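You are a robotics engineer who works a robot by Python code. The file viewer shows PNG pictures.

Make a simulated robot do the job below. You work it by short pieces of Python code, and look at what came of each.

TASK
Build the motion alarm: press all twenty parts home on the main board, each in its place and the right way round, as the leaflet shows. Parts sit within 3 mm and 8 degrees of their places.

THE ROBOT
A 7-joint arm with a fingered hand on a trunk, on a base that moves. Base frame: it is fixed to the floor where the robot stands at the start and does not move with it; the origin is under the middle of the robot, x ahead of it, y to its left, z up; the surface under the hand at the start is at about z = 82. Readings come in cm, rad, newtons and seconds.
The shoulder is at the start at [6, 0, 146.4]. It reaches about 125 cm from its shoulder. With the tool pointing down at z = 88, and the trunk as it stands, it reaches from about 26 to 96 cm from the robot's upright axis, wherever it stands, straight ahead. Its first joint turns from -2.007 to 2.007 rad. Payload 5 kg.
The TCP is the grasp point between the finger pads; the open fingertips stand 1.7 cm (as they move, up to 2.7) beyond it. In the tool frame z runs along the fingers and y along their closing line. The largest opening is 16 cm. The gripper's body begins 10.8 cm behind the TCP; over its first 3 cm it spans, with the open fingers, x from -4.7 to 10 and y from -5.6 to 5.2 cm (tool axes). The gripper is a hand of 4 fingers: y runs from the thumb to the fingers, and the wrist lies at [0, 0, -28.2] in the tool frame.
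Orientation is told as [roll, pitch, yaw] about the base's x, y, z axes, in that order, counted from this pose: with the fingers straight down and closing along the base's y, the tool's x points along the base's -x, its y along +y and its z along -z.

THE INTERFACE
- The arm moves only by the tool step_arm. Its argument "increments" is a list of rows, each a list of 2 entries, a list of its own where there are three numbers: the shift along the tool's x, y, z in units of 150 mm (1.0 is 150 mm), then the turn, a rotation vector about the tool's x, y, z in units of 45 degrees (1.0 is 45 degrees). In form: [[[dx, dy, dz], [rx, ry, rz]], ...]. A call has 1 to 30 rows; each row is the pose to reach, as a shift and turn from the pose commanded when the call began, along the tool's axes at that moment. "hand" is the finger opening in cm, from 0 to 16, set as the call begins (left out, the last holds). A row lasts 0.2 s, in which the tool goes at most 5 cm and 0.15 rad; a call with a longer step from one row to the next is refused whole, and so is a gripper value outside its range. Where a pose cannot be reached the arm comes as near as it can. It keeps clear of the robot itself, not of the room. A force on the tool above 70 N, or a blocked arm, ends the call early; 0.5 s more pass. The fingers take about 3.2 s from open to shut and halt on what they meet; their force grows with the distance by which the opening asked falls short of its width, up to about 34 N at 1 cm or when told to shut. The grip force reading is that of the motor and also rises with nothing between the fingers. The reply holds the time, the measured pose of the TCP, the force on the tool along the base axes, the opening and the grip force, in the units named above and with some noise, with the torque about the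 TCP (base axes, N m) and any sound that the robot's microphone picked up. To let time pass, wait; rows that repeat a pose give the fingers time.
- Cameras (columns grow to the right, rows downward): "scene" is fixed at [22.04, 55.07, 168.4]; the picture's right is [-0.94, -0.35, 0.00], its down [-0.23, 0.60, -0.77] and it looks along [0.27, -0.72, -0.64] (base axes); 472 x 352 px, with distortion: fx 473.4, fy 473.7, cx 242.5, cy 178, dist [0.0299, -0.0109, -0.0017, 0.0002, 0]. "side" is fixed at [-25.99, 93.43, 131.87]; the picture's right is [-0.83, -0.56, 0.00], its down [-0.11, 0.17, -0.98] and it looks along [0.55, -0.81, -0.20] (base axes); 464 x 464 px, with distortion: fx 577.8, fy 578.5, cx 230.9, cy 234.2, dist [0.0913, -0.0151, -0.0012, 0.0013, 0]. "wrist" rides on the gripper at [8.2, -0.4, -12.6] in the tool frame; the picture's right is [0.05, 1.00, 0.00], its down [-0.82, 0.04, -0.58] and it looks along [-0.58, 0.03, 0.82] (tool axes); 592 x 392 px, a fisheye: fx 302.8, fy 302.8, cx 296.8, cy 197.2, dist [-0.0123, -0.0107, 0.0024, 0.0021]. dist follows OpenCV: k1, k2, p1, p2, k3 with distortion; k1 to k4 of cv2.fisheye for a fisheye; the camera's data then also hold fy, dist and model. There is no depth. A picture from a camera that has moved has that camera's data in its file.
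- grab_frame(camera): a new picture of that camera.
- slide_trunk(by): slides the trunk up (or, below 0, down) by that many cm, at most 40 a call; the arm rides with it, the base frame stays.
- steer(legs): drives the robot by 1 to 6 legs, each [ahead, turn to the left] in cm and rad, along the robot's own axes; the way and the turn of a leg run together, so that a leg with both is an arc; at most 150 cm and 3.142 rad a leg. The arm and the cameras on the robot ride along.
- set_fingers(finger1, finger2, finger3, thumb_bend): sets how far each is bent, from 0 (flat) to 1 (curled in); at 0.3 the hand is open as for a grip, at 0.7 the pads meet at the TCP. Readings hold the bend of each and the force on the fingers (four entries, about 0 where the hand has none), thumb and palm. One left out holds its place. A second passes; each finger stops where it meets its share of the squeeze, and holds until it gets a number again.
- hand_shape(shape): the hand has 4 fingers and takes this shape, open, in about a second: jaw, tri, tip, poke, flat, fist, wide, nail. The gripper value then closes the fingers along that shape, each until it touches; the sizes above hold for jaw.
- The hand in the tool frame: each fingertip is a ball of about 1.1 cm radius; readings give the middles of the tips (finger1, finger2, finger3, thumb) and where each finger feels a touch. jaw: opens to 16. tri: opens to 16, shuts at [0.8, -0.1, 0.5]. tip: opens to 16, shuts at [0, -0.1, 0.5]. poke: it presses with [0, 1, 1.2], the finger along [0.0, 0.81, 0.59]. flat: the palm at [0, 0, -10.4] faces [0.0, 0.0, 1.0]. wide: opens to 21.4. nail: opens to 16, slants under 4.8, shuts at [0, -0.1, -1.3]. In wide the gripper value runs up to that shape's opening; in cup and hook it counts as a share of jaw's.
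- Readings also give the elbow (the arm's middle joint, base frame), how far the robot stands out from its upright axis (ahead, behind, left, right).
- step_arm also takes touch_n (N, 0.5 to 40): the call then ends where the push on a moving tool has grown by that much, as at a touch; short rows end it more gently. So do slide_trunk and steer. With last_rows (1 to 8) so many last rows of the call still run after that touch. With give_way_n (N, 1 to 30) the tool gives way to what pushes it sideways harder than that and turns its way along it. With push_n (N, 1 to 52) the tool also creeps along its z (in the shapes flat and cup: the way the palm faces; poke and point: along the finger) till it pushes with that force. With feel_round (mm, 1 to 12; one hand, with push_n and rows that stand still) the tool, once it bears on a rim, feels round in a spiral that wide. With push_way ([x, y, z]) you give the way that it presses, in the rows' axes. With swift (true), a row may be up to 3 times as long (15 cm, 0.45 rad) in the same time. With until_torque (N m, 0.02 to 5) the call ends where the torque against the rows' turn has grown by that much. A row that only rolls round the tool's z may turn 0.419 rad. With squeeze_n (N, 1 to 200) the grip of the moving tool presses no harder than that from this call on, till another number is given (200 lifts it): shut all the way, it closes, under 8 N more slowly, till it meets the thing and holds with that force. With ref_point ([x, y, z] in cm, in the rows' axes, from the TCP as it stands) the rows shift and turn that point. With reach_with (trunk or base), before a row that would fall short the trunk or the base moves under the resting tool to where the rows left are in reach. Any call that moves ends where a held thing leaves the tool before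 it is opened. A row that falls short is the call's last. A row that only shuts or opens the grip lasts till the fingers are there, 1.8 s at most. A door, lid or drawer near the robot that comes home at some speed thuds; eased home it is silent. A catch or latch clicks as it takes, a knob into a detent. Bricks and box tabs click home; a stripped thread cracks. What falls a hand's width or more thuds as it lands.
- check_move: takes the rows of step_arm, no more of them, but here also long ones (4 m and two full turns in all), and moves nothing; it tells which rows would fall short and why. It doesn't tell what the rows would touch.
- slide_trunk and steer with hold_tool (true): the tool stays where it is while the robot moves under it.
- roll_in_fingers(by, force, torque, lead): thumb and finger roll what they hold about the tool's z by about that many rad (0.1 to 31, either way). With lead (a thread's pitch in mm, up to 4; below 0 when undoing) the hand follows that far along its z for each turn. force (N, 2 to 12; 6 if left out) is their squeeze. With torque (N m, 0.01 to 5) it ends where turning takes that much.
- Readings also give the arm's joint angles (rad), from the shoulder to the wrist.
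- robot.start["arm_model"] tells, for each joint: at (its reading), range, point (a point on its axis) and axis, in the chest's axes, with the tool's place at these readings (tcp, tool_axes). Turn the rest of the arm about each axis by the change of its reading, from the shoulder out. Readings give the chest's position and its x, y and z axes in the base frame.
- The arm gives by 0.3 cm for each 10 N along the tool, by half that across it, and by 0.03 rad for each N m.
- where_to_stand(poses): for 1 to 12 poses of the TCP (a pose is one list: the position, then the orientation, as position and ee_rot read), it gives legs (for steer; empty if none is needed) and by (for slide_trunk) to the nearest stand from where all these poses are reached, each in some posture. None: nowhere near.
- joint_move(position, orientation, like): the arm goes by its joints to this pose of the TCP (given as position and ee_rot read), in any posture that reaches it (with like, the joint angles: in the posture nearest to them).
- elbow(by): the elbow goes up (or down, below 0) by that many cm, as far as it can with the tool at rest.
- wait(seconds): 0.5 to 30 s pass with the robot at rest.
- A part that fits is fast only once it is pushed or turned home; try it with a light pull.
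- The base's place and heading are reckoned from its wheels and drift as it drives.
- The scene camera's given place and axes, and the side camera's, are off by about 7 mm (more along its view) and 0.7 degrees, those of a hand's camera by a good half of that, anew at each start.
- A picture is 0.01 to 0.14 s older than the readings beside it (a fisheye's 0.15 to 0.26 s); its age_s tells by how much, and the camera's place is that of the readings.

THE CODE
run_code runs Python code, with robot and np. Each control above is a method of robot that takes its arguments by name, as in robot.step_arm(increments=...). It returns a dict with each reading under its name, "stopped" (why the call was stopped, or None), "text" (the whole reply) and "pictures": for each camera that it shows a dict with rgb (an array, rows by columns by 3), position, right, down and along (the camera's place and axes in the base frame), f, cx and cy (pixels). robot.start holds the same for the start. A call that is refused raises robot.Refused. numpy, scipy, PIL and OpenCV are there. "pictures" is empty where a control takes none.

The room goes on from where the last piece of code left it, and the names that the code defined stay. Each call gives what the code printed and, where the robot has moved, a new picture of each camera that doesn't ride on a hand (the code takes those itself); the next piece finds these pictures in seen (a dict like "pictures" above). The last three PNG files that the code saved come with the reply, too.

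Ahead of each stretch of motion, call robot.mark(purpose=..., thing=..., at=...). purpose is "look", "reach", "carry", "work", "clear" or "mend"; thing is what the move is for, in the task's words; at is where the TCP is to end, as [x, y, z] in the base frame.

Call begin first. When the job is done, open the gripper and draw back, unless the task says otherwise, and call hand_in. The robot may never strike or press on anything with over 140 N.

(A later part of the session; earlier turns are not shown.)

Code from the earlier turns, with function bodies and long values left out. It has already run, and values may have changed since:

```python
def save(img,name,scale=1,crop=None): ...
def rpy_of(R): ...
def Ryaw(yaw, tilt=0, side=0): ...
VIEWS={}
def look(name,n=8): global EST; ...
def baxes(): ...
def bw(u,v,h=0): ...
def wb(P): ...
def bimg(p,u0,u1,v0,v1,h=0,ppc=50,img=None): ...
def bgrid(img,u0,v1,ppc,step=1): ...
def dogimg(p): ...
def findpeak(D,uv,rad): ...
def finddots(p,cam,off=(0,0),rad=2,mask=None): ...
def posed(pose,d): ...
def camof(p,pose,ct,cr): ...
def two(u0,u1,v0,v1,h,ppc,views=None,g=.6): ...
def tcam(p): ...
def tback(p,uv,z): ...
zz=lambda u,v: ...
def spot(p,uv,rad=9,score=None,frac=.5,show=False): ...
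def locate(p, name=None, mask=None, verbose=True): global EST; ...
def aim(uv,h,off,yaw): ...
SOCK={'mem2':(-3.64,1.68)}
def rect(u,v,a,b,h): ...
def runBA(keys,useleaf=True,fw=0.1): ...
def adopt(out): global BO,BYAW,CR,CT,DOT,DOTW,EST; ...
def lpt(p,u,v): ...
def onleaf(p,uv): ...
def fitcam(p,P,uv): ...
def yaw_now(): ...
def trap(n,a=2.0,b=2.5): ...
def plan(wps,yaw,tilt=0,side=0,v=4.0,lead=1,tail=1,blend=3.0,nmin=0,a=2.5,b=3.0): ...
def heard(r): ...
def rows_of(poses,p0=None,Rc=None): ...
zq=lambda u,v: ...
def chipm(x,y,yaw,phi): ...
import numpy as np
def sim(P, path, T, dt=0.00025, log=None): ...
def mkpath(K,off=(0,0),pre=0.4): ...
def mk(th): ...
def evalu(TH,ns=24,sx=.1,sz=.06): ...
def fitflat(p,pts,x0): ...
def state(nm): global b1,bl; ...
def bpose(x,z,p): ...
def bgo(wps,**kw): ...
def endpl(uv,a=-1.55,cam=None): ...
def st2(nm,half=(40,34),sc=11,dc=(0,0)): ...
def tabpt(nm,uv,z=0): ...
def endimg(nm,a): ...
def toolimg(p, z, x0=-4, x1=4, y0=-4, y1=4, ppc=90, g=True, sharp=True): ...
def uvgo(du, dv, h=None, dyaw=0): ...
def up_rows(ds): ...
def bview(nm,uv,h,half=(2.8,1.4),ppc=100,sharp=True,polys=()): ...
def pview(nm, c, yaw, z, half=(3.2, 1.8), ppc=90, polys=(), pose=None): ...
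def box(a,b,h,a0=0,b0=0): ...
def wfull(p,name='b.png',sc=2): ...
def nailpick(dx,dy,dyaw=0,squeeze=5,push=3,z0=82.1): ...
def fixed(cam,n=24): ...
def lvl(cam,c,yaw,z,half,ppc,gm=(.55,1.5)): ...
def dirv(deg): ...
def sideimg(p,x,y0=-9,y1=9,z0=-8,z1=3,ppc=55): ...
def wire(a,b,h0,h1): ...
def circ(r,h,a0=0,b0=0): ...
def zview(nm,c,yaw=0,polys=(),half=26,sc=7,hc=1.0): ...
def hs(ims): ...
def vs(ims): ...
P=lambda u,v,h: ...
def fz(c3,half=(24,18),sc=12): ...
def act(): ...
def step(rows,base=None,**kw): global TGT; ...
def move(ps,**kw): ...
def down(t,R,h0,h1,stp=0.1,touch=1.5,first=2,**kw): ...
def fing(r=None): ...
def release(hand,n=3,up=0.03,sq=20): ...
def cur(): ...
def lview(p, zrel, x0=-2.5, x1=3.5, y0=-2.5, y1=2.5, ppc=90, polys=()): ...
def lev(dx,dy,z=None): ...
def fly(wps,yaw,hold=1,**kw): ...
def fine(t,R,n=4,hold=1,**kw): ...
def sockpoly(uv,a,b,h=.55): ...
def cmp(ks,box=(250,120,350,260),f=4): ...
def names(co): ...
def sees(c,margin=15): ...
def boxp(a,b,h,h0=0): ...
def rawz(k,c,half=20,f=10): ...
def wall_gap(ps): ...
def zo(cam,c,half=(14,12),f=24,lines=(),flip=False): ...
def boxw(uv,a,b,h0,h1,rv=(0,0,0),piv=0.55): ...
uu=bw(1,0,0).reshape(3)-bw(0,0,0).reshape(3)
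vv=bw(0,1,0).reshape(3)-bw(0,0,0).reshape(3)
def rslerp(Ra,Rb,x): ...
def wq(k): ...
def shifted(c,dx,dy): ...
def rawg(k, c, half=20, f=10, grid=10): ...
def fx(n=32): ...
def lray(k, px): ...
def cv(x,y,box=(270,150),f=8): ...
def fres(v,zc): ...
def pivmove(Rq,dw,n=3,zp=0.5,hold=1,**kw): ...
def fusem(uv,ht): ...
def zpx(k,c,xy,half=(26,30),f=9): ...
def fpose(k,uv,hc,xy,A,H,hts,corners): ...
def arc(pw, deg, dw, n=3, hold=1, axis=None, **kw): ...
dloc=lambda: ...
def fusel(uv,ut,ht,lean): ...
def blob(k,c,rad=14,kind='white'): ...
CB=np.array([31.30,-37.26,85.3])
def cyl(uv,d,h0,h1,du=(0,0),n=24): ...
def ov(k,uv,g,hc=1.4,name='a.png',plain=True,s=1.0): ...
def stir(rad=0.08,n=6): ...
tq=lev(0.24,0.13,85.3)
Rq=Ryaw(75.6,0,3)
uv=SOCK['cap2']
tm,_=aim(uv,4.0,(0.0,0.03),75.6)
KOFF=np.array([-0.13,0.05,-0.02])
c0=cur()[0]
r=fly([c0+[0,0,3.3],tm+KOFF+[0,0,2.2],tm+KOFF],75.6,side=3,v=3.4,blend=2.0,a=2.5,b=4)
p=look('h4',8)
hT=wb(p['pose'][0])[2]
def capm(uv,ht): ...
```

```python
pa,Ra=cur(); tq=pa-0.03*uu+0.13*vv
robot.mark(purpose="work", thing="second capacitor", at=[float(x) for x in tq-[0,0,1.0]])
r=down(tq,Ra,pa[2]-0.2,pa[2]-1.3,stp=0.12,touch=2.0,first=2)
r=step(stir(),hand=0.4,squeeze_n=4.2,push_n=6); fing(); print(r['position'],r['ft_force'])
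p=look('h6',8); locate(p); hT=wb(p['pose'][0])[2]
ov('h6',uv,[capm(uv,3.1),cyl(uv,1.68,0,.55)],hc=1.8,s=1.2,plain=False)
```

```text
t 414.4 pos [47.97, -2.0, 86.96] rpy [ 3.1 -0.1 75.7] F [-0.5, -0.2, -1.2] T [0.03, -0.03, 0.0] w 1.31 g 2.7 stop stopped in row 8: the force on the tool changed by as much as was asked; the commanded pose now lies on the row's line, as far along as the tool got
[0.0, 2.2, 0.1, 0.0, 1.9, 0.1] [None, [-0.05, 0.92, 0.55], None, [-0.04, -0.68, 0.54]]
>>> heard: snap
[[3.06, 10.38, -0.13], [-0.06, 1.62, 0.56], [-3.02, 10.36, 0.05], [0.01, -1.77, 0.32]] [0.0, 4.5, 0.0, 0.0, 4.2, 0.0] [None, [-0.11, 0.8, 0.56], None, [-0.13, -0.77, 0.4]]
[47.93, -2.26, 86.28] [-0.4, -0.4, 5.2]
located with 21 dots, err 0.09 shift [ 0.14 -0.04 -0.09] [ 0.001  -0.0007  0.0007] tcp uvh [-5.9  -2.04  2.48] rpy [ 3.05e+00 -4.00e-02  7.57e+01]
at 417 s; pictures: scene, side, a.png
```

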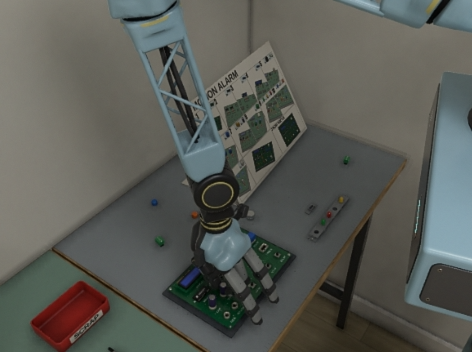

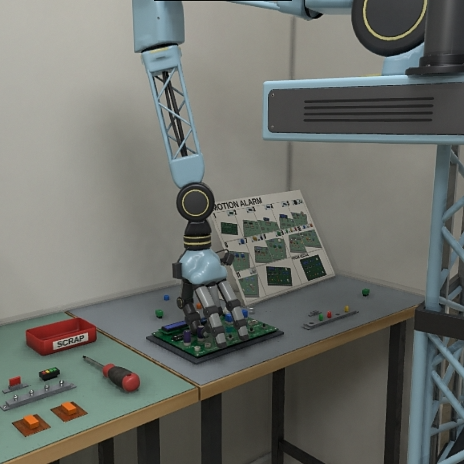

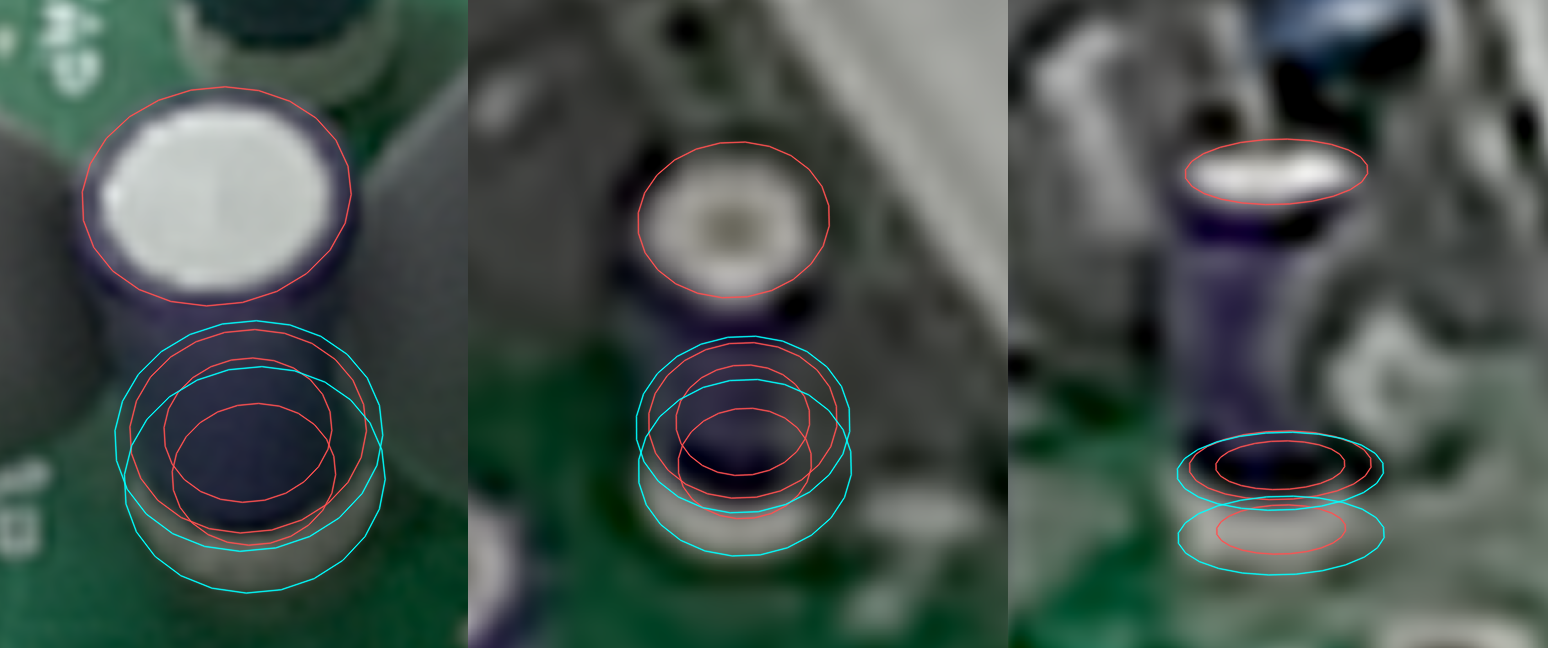

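```python
TA=[68.3,-11.3,83.0]; sA=sees(TA); print(sA)
def az(k,c): d=VIEWS[k]['position']-np.array(c); return int(np.degrees(np.arctan2(d[1],d[0])))
print([(k,az(k,TA)) for k,_,_ in sA])
print(sees([32.7,-58,83]))
print([k for k in VIEWS if 'leaf' in k])
```

```text
[('x3', 17, (453, 189)), ('y1', 17, (364, 244)), ('y2', 17, (366, 250)), ('roll9', 18, (401, 219)), ('roll10', 18, (401, 216)), ('w4', 18, (443, 218)), ('x1', 18, (443, 218)), ('x2', 18, (445, 214)), ('y3', 18, (360, 224)), ('roll4', 19, (397, 247)), ('roll7', 19, (404, 236)), ('roll11', 19, (405, 226)), ('roll12', 19, (409, 222)), ('w2', 19, (432, 230)), ('w3', 19, (439, 221)), ('w5', 19, (439, 213)), ('w5b', 19, (439, 213)), ('w6', 19, (440, 210)), ('k1', 19, (338, 282)), ('k2', 19, (337, 286)), ('k4', 19, (337, 283)), ('k5', 19, (334, 280)), ('roll1', 20, (393, 258)), ('roll2', 20, (399, 248)), ('roll3', 20, (389, 256)), ('roll8', 20, (391, 236)), ('roll14', 20, (390, 215)), ('roll15', 20, (390, 208)), ('roll16', 20, (435, 220)), ('w0', 20, (437, 221)), ('w1', 20, (435, 220)), ('k3', 20, (337, 269)), ('k6', 20, (333, 271)), ('k8', 20, (524, 133)), ('k9', 20, (526, 133)), ('k10', 20, (528, 135)), ('m3', 20, (520, 130)), ('m4', 20, (519, 135)), ('m5', 20, (520, 136)), ('m6', 20, (528, 138)), ('roll0', 21, (391, 245)), ('roll5', 21, (387, 251)), ('roll6', 21, (393, 257)), ('roll13', 21, (389, 202)), ('x4', 21, (429, 218)), ('y0', 21, (351, 200)), ('k0', 21, (338, 255)), ('k7', 21, (518, 126)), ('m1', 21, (516, 163)), ('m2', 21, (515, 161)), ('c2_over', 22, (375, 220)), ('m0', 22, (505, 150)), ('e7', 22, (558, 46)), ('c1_over3', 23, (33, 150)), ('c1_in', 23, (33, 153)), ('c1_in2', 23, (32, 155)), ('c1_prepress', 23, (42, 150)), ('c1_touch', 23, (36, 156)), ('c2_fell', 23, (375, 221)), ('poke', 23, (375, 222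)), ('e6', 23, (555, 45)), ('e8', 23, (551, 76)), ('e9', 23, (556, 84)), ('c1_over2', 24, (38, 143)), ('c1_rel', 24, (43, 147)), ('c2_b', 24, (332, 325)), ('c2_down', 24, (332, 335)), ('c2_grip', 24, (332, 336)), ('d8', 24, (482, 233)), ('rl1c', 24, (559, 71)), ('c1_over', 25, (67, 136)), ('c2_a', 25, (316, 255)), ('d4', 25, (467, 252)), ('d5', 25, (471, 256)), ('d6', 25, (472, 258)), ('d7', 25, (472, 258)), ('r4', 25, (547, 67)), ('rl1a', 25, (553, 67)), ('rl1b', 25, (554, 67)), ('b5', 26, (553, 78)), ('e5', 26, (547, 108)), ('rl1d', 26, (541, 63)), ('f9', 26, (17, 162)), ('f10', 26, (18, 162)), ('y6', 27, (511, 261)), ('y7', 27, (512, 262)), ('y10', 27, (510, 254)), ('y11', 27, (508, 259)), ('f3', 27, (31, 174)), ('f4', 27, (25, 168)), ('f5', 27, (20, 173)), ('f6', 27, (21, 173)), ('f7', 27, (21, 169)), ('f8', 27, (19, 162)), ('h4', 27, (17, 118)), ('y4', 28, (503, 251)), ('y5', 28, (508, 258)), ('y8', 28, (504, 251)), ('y9', 28, (508, 256)), ('s2', 28, (465, 280)), ('f11', 28, (36, 175)), ('f12', 28, (32, 177)), ('f13', 28, (31, 179)), ('s1', 29, (452, 258)), ('s4', 30, (102, 277)), ('s5', 30, (100, 276)), ('s6', 30, (98, 279)), ('s7', 30, (98, 278)), ('s8', 30, (96, 278)), ('board1', 31, (319, 336)), ('s3', 31, (101, 273)), ('s9', 31, (110, 265)), ('s10', 31, (108, 268)), ('s11', 32, (114, 247)), ('s12', 32, (113, 254)), ('e2', 33, (344, 336)), ('e4', 33, (344, 324)), ('e1', 35, (395, 335)), ('e3', 35, (339, 341)), ('e0', 36, (396, 317)), ('g2', 45, (71, 331)), ('g1', 46, (76, 319)), ('g3', 46, (74, 323)), ('leafA', 48, (554, 100)), ('f1', 48, (126, 355)), ('f2', 48, (122, 369)), ('h1', 53, (104, 351)), ('h2', 53, (101, 363)), ('c1_down', 57, (517, 356)), ('c1_grip', 57, (516, 355)), ('c1_again', 57, (515, 349)), ('c1_down2', 57, (514, 368)), ('c1_grip2', 57, (511, 364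)), ('c1_lift', 58, (506, 350)), ('c1_jaw', 59, (505, 326)), ('start', 74, (105, 144))]
[('x3', 115), ('y1', 6), ('y2', 8), ('roll9', 109), ('roll10', 109), ('w4', 110), ('x1', 109), ('x2', 111), ('y3', 7), ('roll4', 109), ('roll7', 111), ('roll11', 109), ('roll12', 111), ('w2', 107), ('w3', 109), ('w5', 109), ('w5b', 109), ('w6', 110), ('k1', -88), ('k2', -89), ('k4', -89), ('k5', -89), ('roll1', 107), ('roll2', 109), ('roll3', 107), ('roll8', 104), ('roll14', 90), ('roll15', 91), ('roll16', 109), ('w0', 109), ('w1', 109), ('k3', -88), ('k6', -89), ('k8', 149), ('k9', 149), ('k10', 149), ('m3', 149), ('m4', 149), ('m5', 149), ('m6', 150), ('roll0', 107), ('roll5', 105), ('roll6', 106), ('roll13', 94), ('x4', 107), ('y0', 5), ('k0', -88), ('k7', 149), ('m1', 150), ('m2', 150), ('c2_over', 55), ('m0', 150), ('e7', 158), ('c1_over3', -174), ('c1_in', -174), ('c1_in2', -174), ('c1_prepress', -174), ('c1_touch', -174), ('c2_fell', 55), ('poke', 55), ('e6', 158), ('e8', 150), ('e9', 149), ('c1_over2', -176), ('c1_rel', -174), ('c2_b', 27), ('c2_down', 27), ('c2_grip', 27), ('d8', 124), ('rl1c', 165), ('c1_over', -172), ('c2_a', 40), ('d4', 120), ('d5', 120), ('d6', 120), ('d7', 120), ('r4', 165), ('rl1a', 165), ('rl1b', 165), ('b5', 165), ('e5', 158), ('rl1d', 165), ('f9', -159), ('f10', -159), ('y6', 126), ('y7', 126), ('y10', 127), ('y11', 126), ('f3', -170), ('f4', -167), ('f5', -167), ('f6', -167), ('f7', -167), ('f8', -162), ('h4', 177), ('y4', 126), ('y5', 126), ('y8', 126), ('y9', 126), ('s2', -82), ('f11', -169), ('f12', -170), ('f13', -170), ('s1', -83), ('s4', -144), ('s5', -144), ('s6', -144), ('s7', -144), ('s8', -145), ('board1', 174), ('s3', -144), ('s9', -143), ('s10', -143), ('s11', -143), ('s12', -142), ('e2', 177), ('e4', 177), ('e1', -171), ('e3', 176), ('e0',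 -170), ('g2', -145), ('g1', -145), ('g3', -145), ('leafA', -126), ('f1', -134), ('f2', -134), ('h1', -138), ('h2', -138), ('c1_down', -127), ('c1_grip', -127), ('c1_again', -127), ('c1_down2', -127), ('c1_grip2', -127), ('c1_lift', -127), ('c1_jaw', -126), ('start', 120)]
[('d1', 16, (405, 231)), ('d2', 17, (398, 226)), ('d3', 17, (398, 220)), ('d0', 19, (383, 192)), ('b3', 23, (263, 300)), ('b1', 24, (262, 298)), ('b2', 24, (261, 303)), ('b4', 24, (264, 287)), ('b0', 25, (264, 278)), ('p1', 38, (415, 375)), ('p2', 38, (412, 370)), ('p0', 39, (410, 358)), ('p3', 39, (413, 365)), ('r0', 45, (227, 375)), ('x3', 66, (207, 366)), ('x2', 67, (206, 373)), ('w4', 68, (209, 368)), ('w5', 68, (210, 366)), ('w5b', 68, (210, 366)), ('w6', 68, (209, 367)), ('x1', 68, (212, 367)), ('roll16', 69, (211, 375)), ('w0', 69, (212, 375)), ('w1', 69, (211, 375)), ('w2', 69, (211, 372)), ('w3', 69, (211, 364)), ('x4', 70, (213, 374)), ('roll8', 71, (193, 376)), ('roll13', 71, (201, 354)), ('roll14', 71, (207, 359)), ('roll15', 71, (204, 359))]
['leafA', 'leafB']
at 417 s; pictures: none, as the robot has not moved
```

```python
ks=['x3','y1','y3','k1','k3','roll14','c2_over','m3','c1_in','f9']
ims=[rawz(k,TA,22,7) for k in ks]
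ks=['d1','d0','b3','b1','p1']
ims2=[rawz(k,[32.7,-58,83],22,7) for k in ks]
save(vs([hs(ims[:5]),hs(ims[5:]),hs(ims2)]),'a.png')
wfull(VIEWS['leafA'],'b.png',2); wfull(VIEWS['leafB'],'c.png',2)
```

```text
at 417 s; pictures: a.png, b.png, c.png
```

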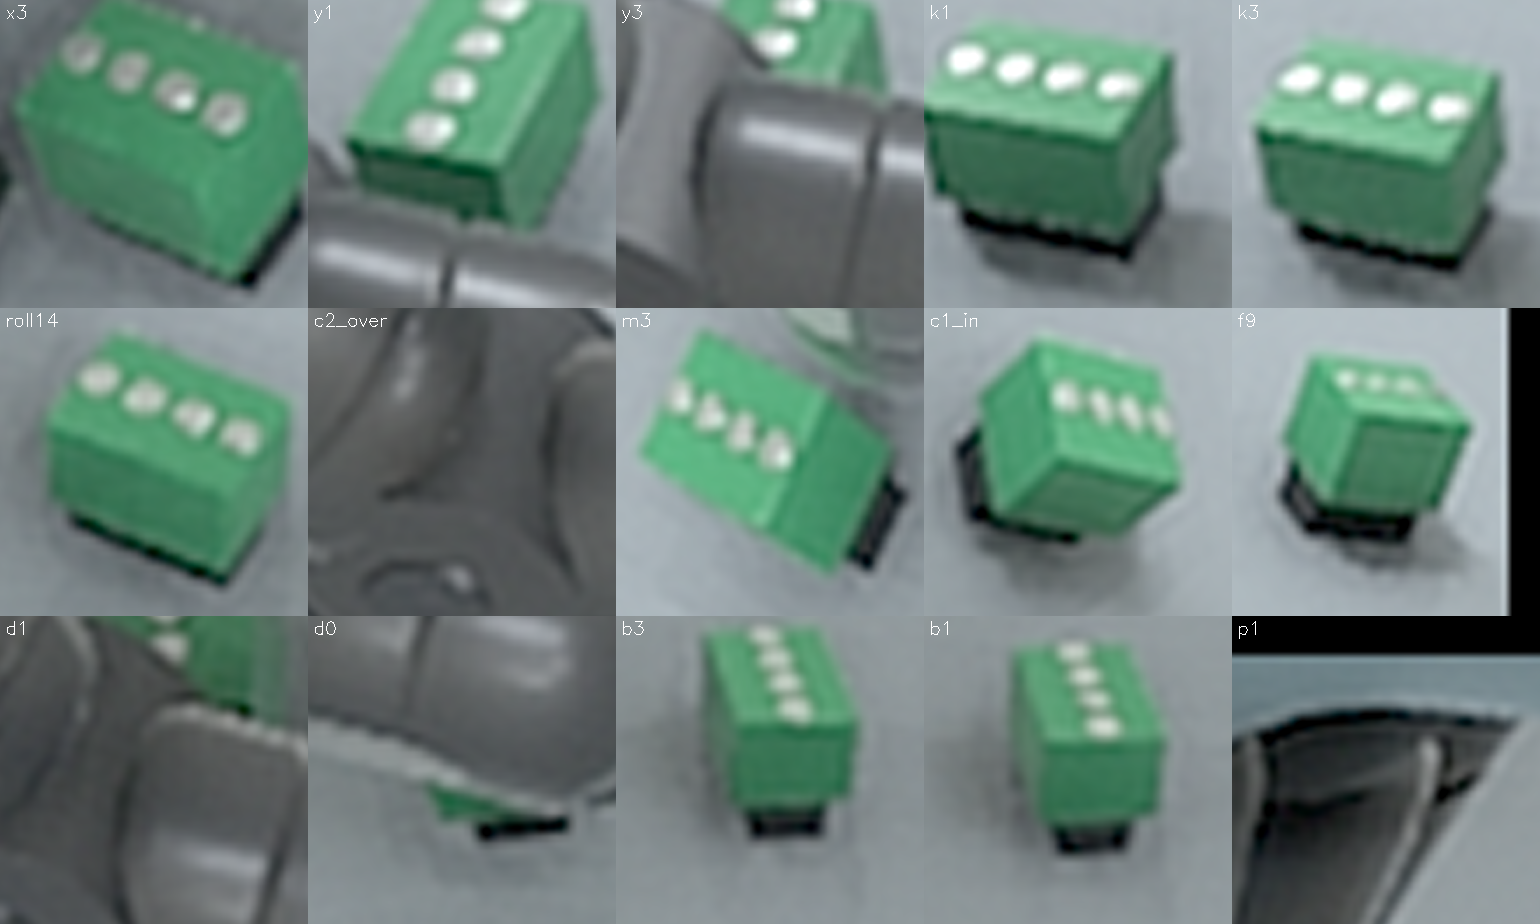

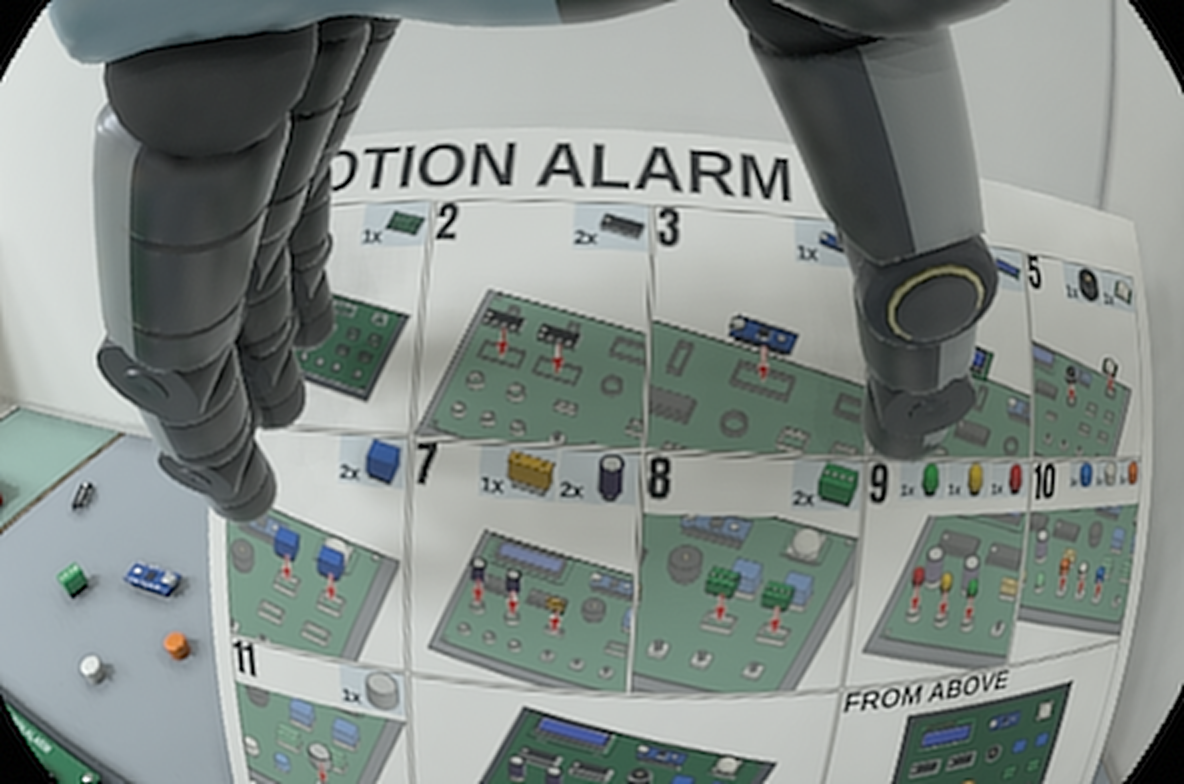

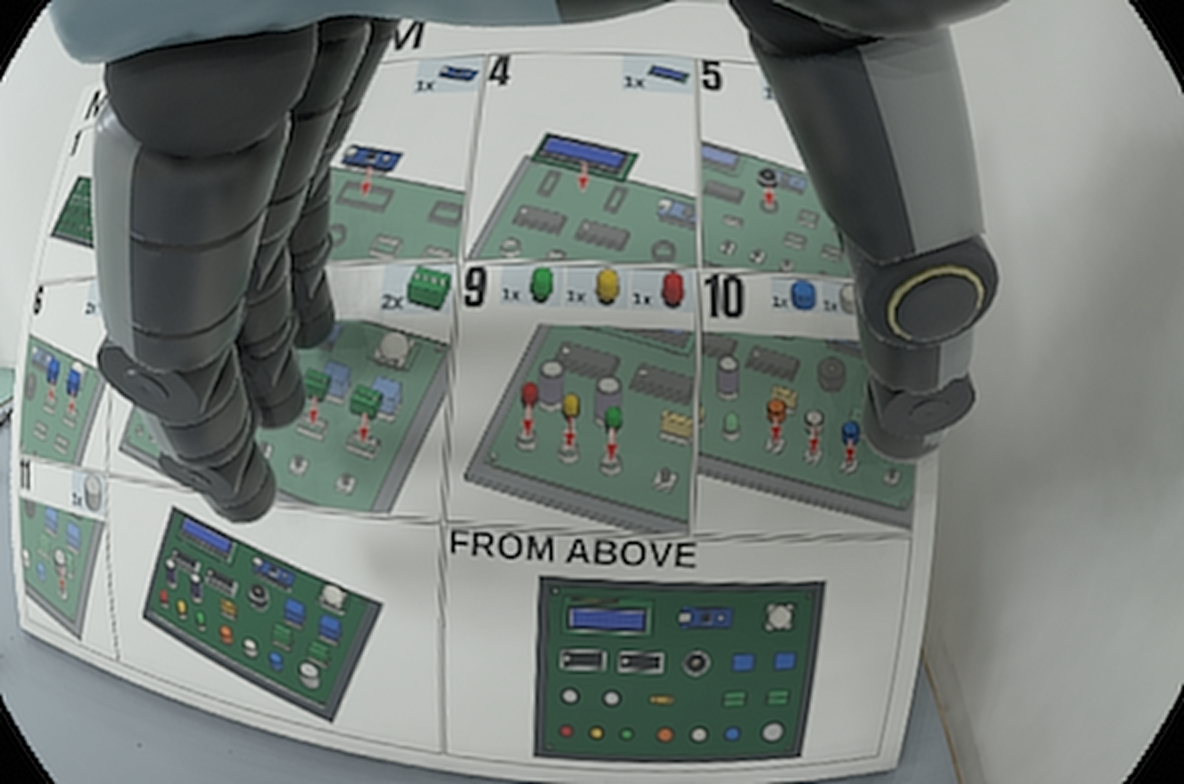

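```python
ims=[pview(k,(68.3,-11.3),-25,83.8,half=(2.4,1.8),ppc=80,polys=boxp(2.2,1.5,1.92,.55)) for k in ('x3','y1','k1','roll14','m3','f13')]
save(vs([hs(ims[:3]),hs(ims[3:])]),'a.png')
ims=[pview(k,(32.7,-58),-100,83.8,half=(2.4,1.8),ppc=80,polys=boxp(2.2,1.5,1.92,.55)) for k in ('b3','b1','d1','b0','d3','r0')]
save(vs([hs(ims[:3]),hs(ims[3:])]),'b.png')
ims=[bview(k,(7.44,-2.1),0.55,half=(3.8,1.4),ppc=100) for k in ('f3','r1','s12','e0')]
save(vs([hs(ims[:2]),hs(ims[2:])]),'c.png')
```

```text
at 417 s; pictures: a.png, b.png, c.png
```

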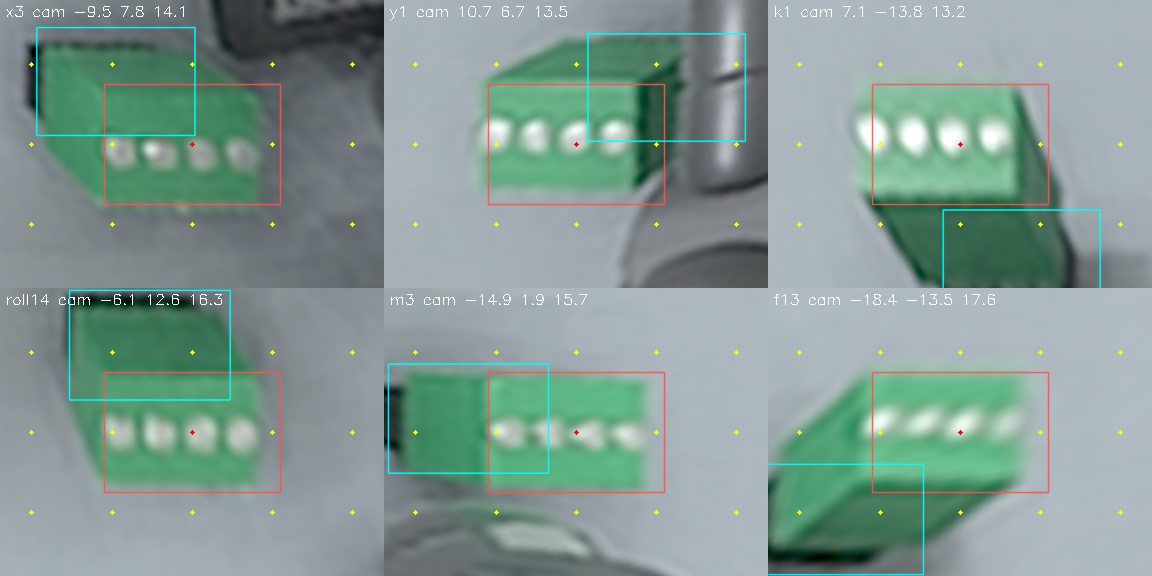

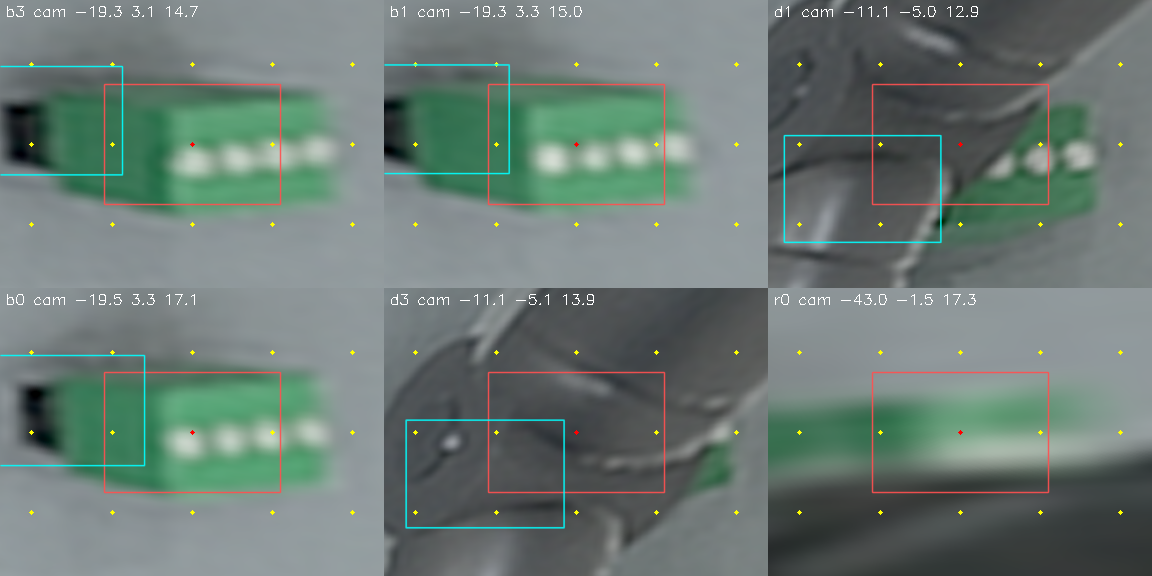

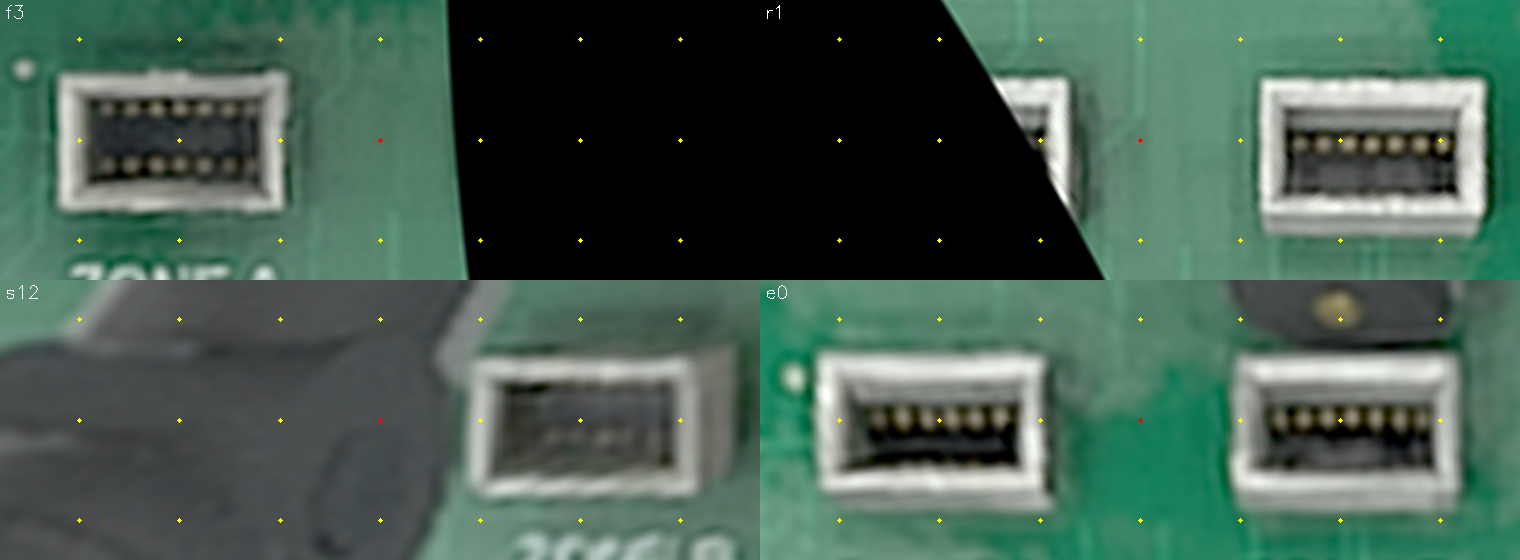

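```python
SOCK.update(zoneA=(5.37,-2.11),zoneB=(9.49,-2.11))
T1=np.array([68.14,-11.17,83.9]); T2=np.array([32.47,-58.57,83.9])
robot.mark(purpose="clear", thing="second capacitor", at=[47.9,-2.3,89.5])
r=release(3.4,n=3,up=0.12)
assert max(r['finger forces'])<0.8
robot.mark(purpose="reach", thing="first terminal block", at=[32.5,-58.6,84.1])
c0=cur()[0]
r=fly([c0+[0,0,4.8],T2+[0.6,2.0,5.6],T2+[0,0,2.8]],-4.5,side=3,v=4.4,blend=2.0,lead=2,tail=2); fing()
p=look('t1',8); wfull(p,'b.png')
save(lview(p,p['pose'][0][2]-84.0,-2.2,2.2,-2.5,2.5),'a.png')
print(p['pose'][0].round(2),np.degrees(rpy_of(p['pose'][1])).round(1))
```

```text
t 418.1 pos [47.93, -2.25, 86.26] rpy [ 3.1  0.  75.7] F [0.6, -0.2, 0.3] T [-0.01, 0.03, 0.0] w 2.53 g 0.0 stop None
[[2.99, 10.84, -0.32], [0.0, 2.3, 0.62], [-3.0, 10.81, -0.28], [0.08, -2.52, 0.32]] [0.0, 0.1, 0.0, 0.1, 0.0, 0.1] None
18 rows; gaps [34.8  3.9 12. ] | every row is in reach
t 422.5 pos [32.24, -58.42, 86.77] rpy [ 3.   0.  -4.6] F [-0.6, -0.2, 0.7] T [-0.02, 0.01, -0.01] w 3.54 g 0.1 stop None
[[2.98, 12.49, -1.52], [-0.03, 2.66, 0.61], [-2.97, 12.4, -1.52], [-0.01, -2.87, 0.43]] [0.0, 0.1, 0.1, 0.0, 0.0, 0.0] None
[ 32.31 -58.41  86.8 ] [ 3.1 -0.  -4.7]
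at 422 s; pictures: scene, side, b.png, a.png
```

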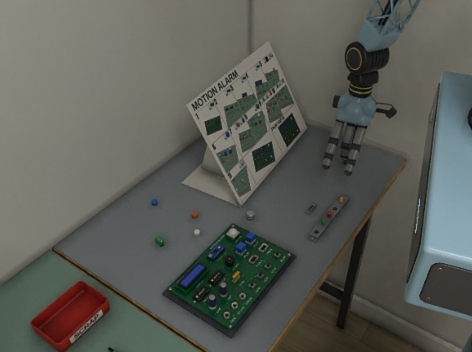

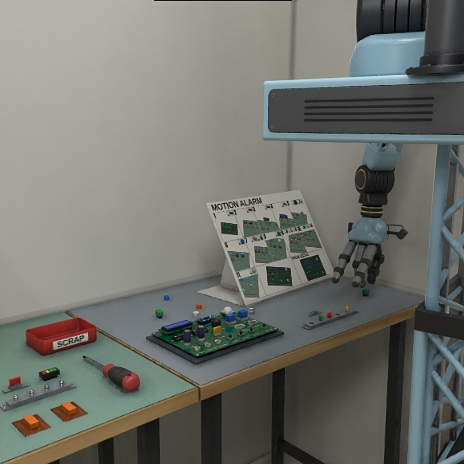

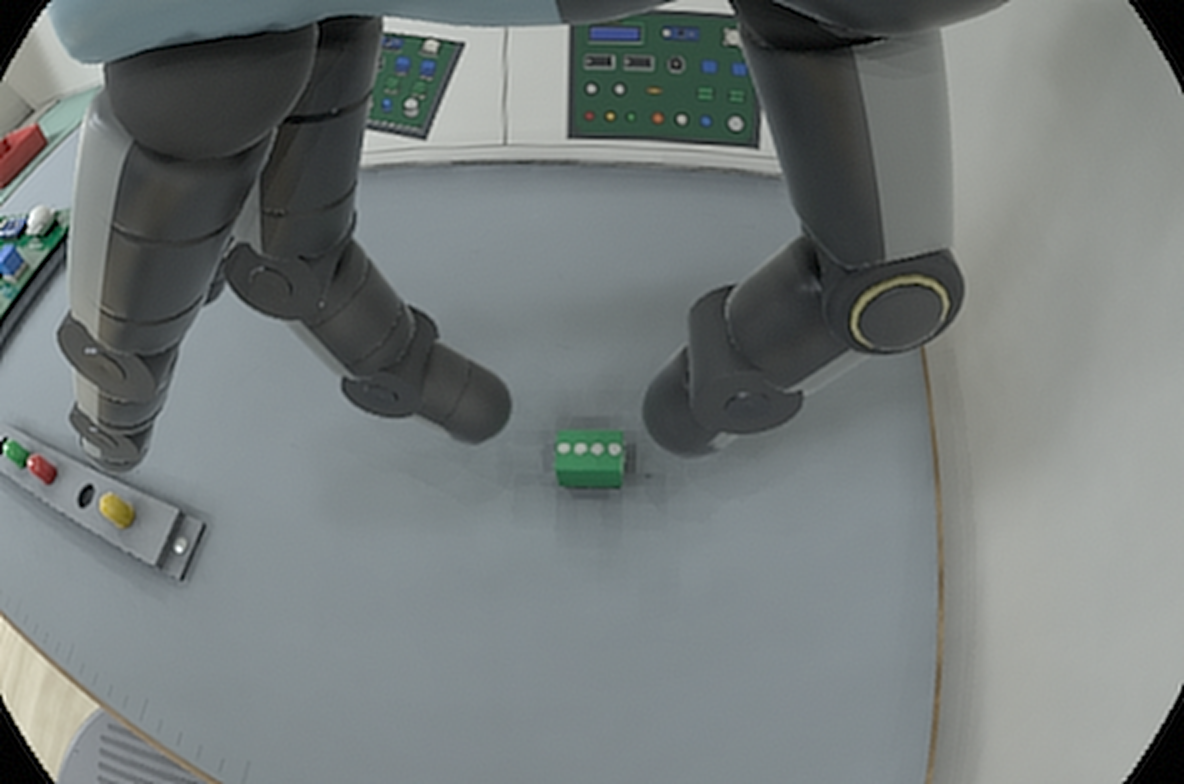

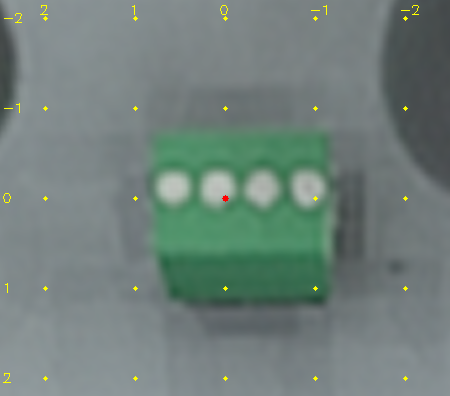

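```python
tq=lev(-0.05,-0.17,84.12); Rq=Ryaw(-4.7,0,3)
r=fine(tq,Rq,n=4,hold=1,touch_n=3)
r=step([[[0,0,0],[0,0,0]]]*6,hand=1.0,squeeze_n=2.7); fing()
p=look('t2',6)
save(lview(p,p['pose'][0][2]-84.0,-2.2,2.2,-2.5,2.5),'a.png'); print(p['pose'][0].round(2),r['ft_force'])
```

```text
t 424.1 pos [32.44, -58.56, 84.15] rpy [ 3.   0.  -4.6] F [-0.1, 0.0, -0.1] T [-0.03, 0.01, 0.0] w 3.54 g 0.0 stop None
[[3.0, 11.77, -0.89], [-0.05, 1.91, 0.66], [-3.05, 11.41, -0.63], [0.0, -2.07, 0.42]] [0.0, 2.6, 0.0, 0.0, 2.6, 0.1] [None, [-0.05, 1.02, 0.63], None, [0.05, -1.0, 0.56]]
[ 32.4  -58.5   84.14] [0.0, 0.5, 0.5]
at 427 s; pictures: scene, side, a.png
```

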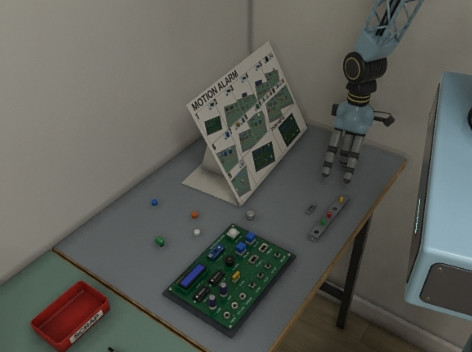

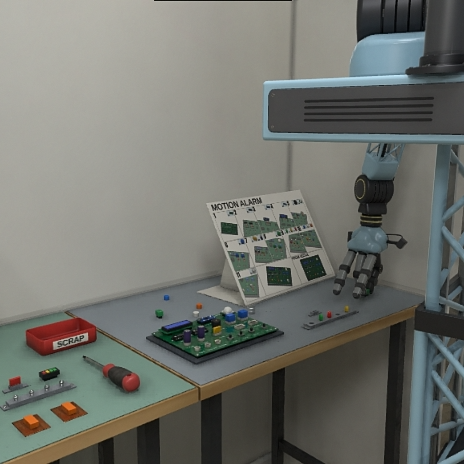

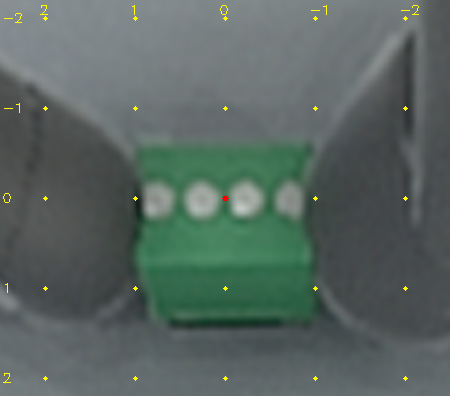

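```python
pa,Ra=cur(); tq=lev(0.08,0,pa[2]-0.33)
r=move([(pa,Ra),(pa,Ra),(tq+[0,0,0.17],Ra),(tq,Ra),(tq,Ra)],hand=2.3,squeeze_n=20,touch_n=3); fing()
r=step([[[0,0,0],[0,0,0]]]*5,hand=1.0,squeeze_n=2.7); fing()
p=look('t3',6)
save(hs([lview(VIEWS[k],VIEWS[k]['pose'][0][2]-83.75,-1.8,1.8,-2,2,ppc=130) for k in('t2','t3')]),'a.png'); print(p['pose'][0].round(2),r['ft_force'])
```

```text
t 428.6 pos [32.23, -58.68, 83.95] rpy [ 3.   0.  -4.6] F [0.0, 0.0, 1.8] T [-0.05, -0.03, 0.02] w 2.19 g 0.1 stop stopped in row 5: the force on the tool changed by as much as was asked; the commanded pose now lies on the row's line, as far along as the tool got
[[2.94, 12.38, -1.51], [0.08, 2.17, 0.68], [-2.96, 12.38, -1.4], [0.01, -2.38, 0.37]] [0.0, 0.0, 0.0, 0.1, 1.0, 0.1] [None, None, None, [0.06, -2.68, 1.87]]
[[3.05, 11.4, -0.62], [0.01, 1.79, 0.63], [-3.0, 11.57, -0.86], [-0.04, -2.2, 0.32]] [0.0, 2.2, 0.0, 0.1, 2.5, 0.0] [None, [-0.02, 0.94, 0.66], None, [0.01, -1.24, 0.71]]
[ 32.26 -58.63  83.96] [-0.7, 0.6, -0.1]
at 431 s; pictures: scene, side, a.png
```

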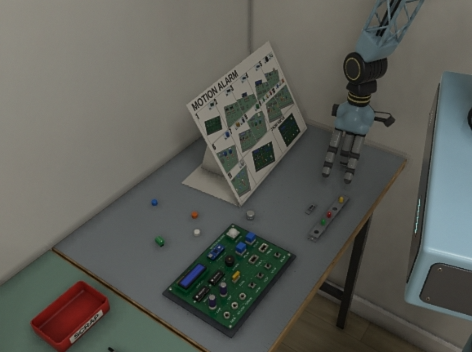

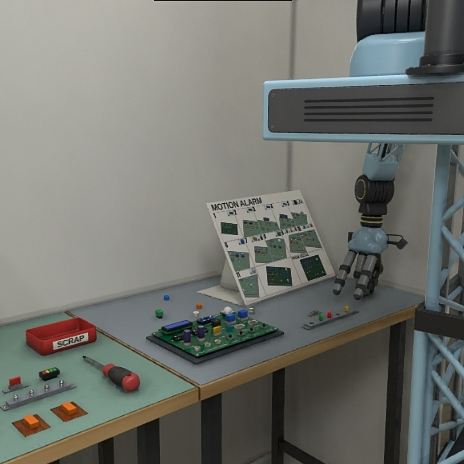

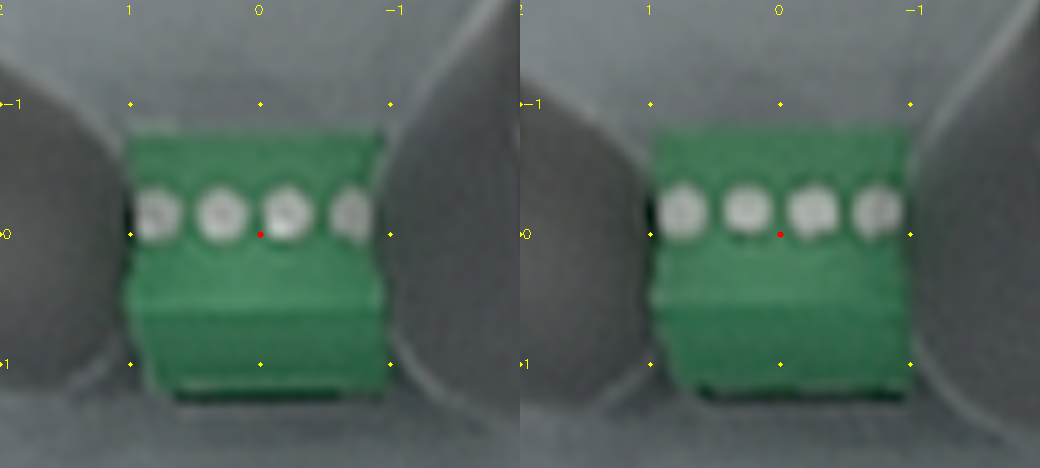

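```python
uv=SOCK['zoneB']; tm,_=aim(uv,3.0,(-0.05,-0.02),-14.4)
robot.mark(purpose="carry", thing="first terminal block", at=[float(tm[0]),float(tm[1]),85.8])
r=move([(cur()[0]+[0,0,d],cur()[1]) for d in (0.2,0.7,1.4)]); fing()
assert min(r['finger forces'][1],r['finger forces'][4])>1.2 and r['gripper_width']>1.2
c0=cur()[0]
r=fly([c0+[0,0,3.3],tm+[0,0,2.0],tm],-14.4,side=3,v=3.6,blend=2.0,a=2.5,b=4); fing()
p=look('t4',8); locate(p); hT=wb(p['pose'][0])[2]
def term(uv,ht): return boxw(uv,1.97,1.35,ht-1.32,ht)+boxw(uv,1.7,.85,ht-1.87,ht-1.32)
ov('t4',uv,[term(uv,hT-.12),boxw(uv,2.25,1.37,0,.55)],hc=1.5,s=1.1)
save(cmp(['t3','t4'],box=(265,140,335,210),f=8),'b.png')
```

```text
t 431.5 pos [32.36, -58.53, 85.42] rpy [ 3.  -0.1 -4.6] F [0.2, -0.4, -0.4] T [0.0, -0.03, -0.05] w 1.67 g 2.6 stop None
[[3.0, 11.29, -0.43], [0.01, 1.79, 0.63], [-3.0, 11.14, -0.54], [-0.04, -2.2, 0.32]] [0.1, 2.3, 0.0, 0.1, 2.3, 0.0] [None, [-0.09, 0.87, 0.5], None, [0.05, -1.02, 0.55]]
17 rows; gaps [36.4  3.9 13.7] | every row is in reach
t 435.4 pos [43.94, -16.9, 86.71] rpy [  3.    0.2 -14.2] F [0.2, -0.1, 0.1] T [0.01, 0.01, -0.02] w 1.67 g 2.6 stop None
[[3.0, 11.29, -0.43], [0.01, 1.79, 0.63], [-3.0, 11.14, -0.54], [-0.04, -2.2, 0.32]] [0.0, 2.1, 0.0, 0.1, 2.2, 0.0] [None, [-0.03, 0.99, 0.6], None, [0.04, -0.97, 0.53]]
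located with 19 dots, err 0.09 shift [ 0.18  0.1  -0.01] [-0.0002  0.0004  0.0004] tcp uvh [ 9.31 -2.09  2.91] rpy [  3.03   0.26 -14.09]
at 435 s; pictures: scene, side, a.png, b.png
```

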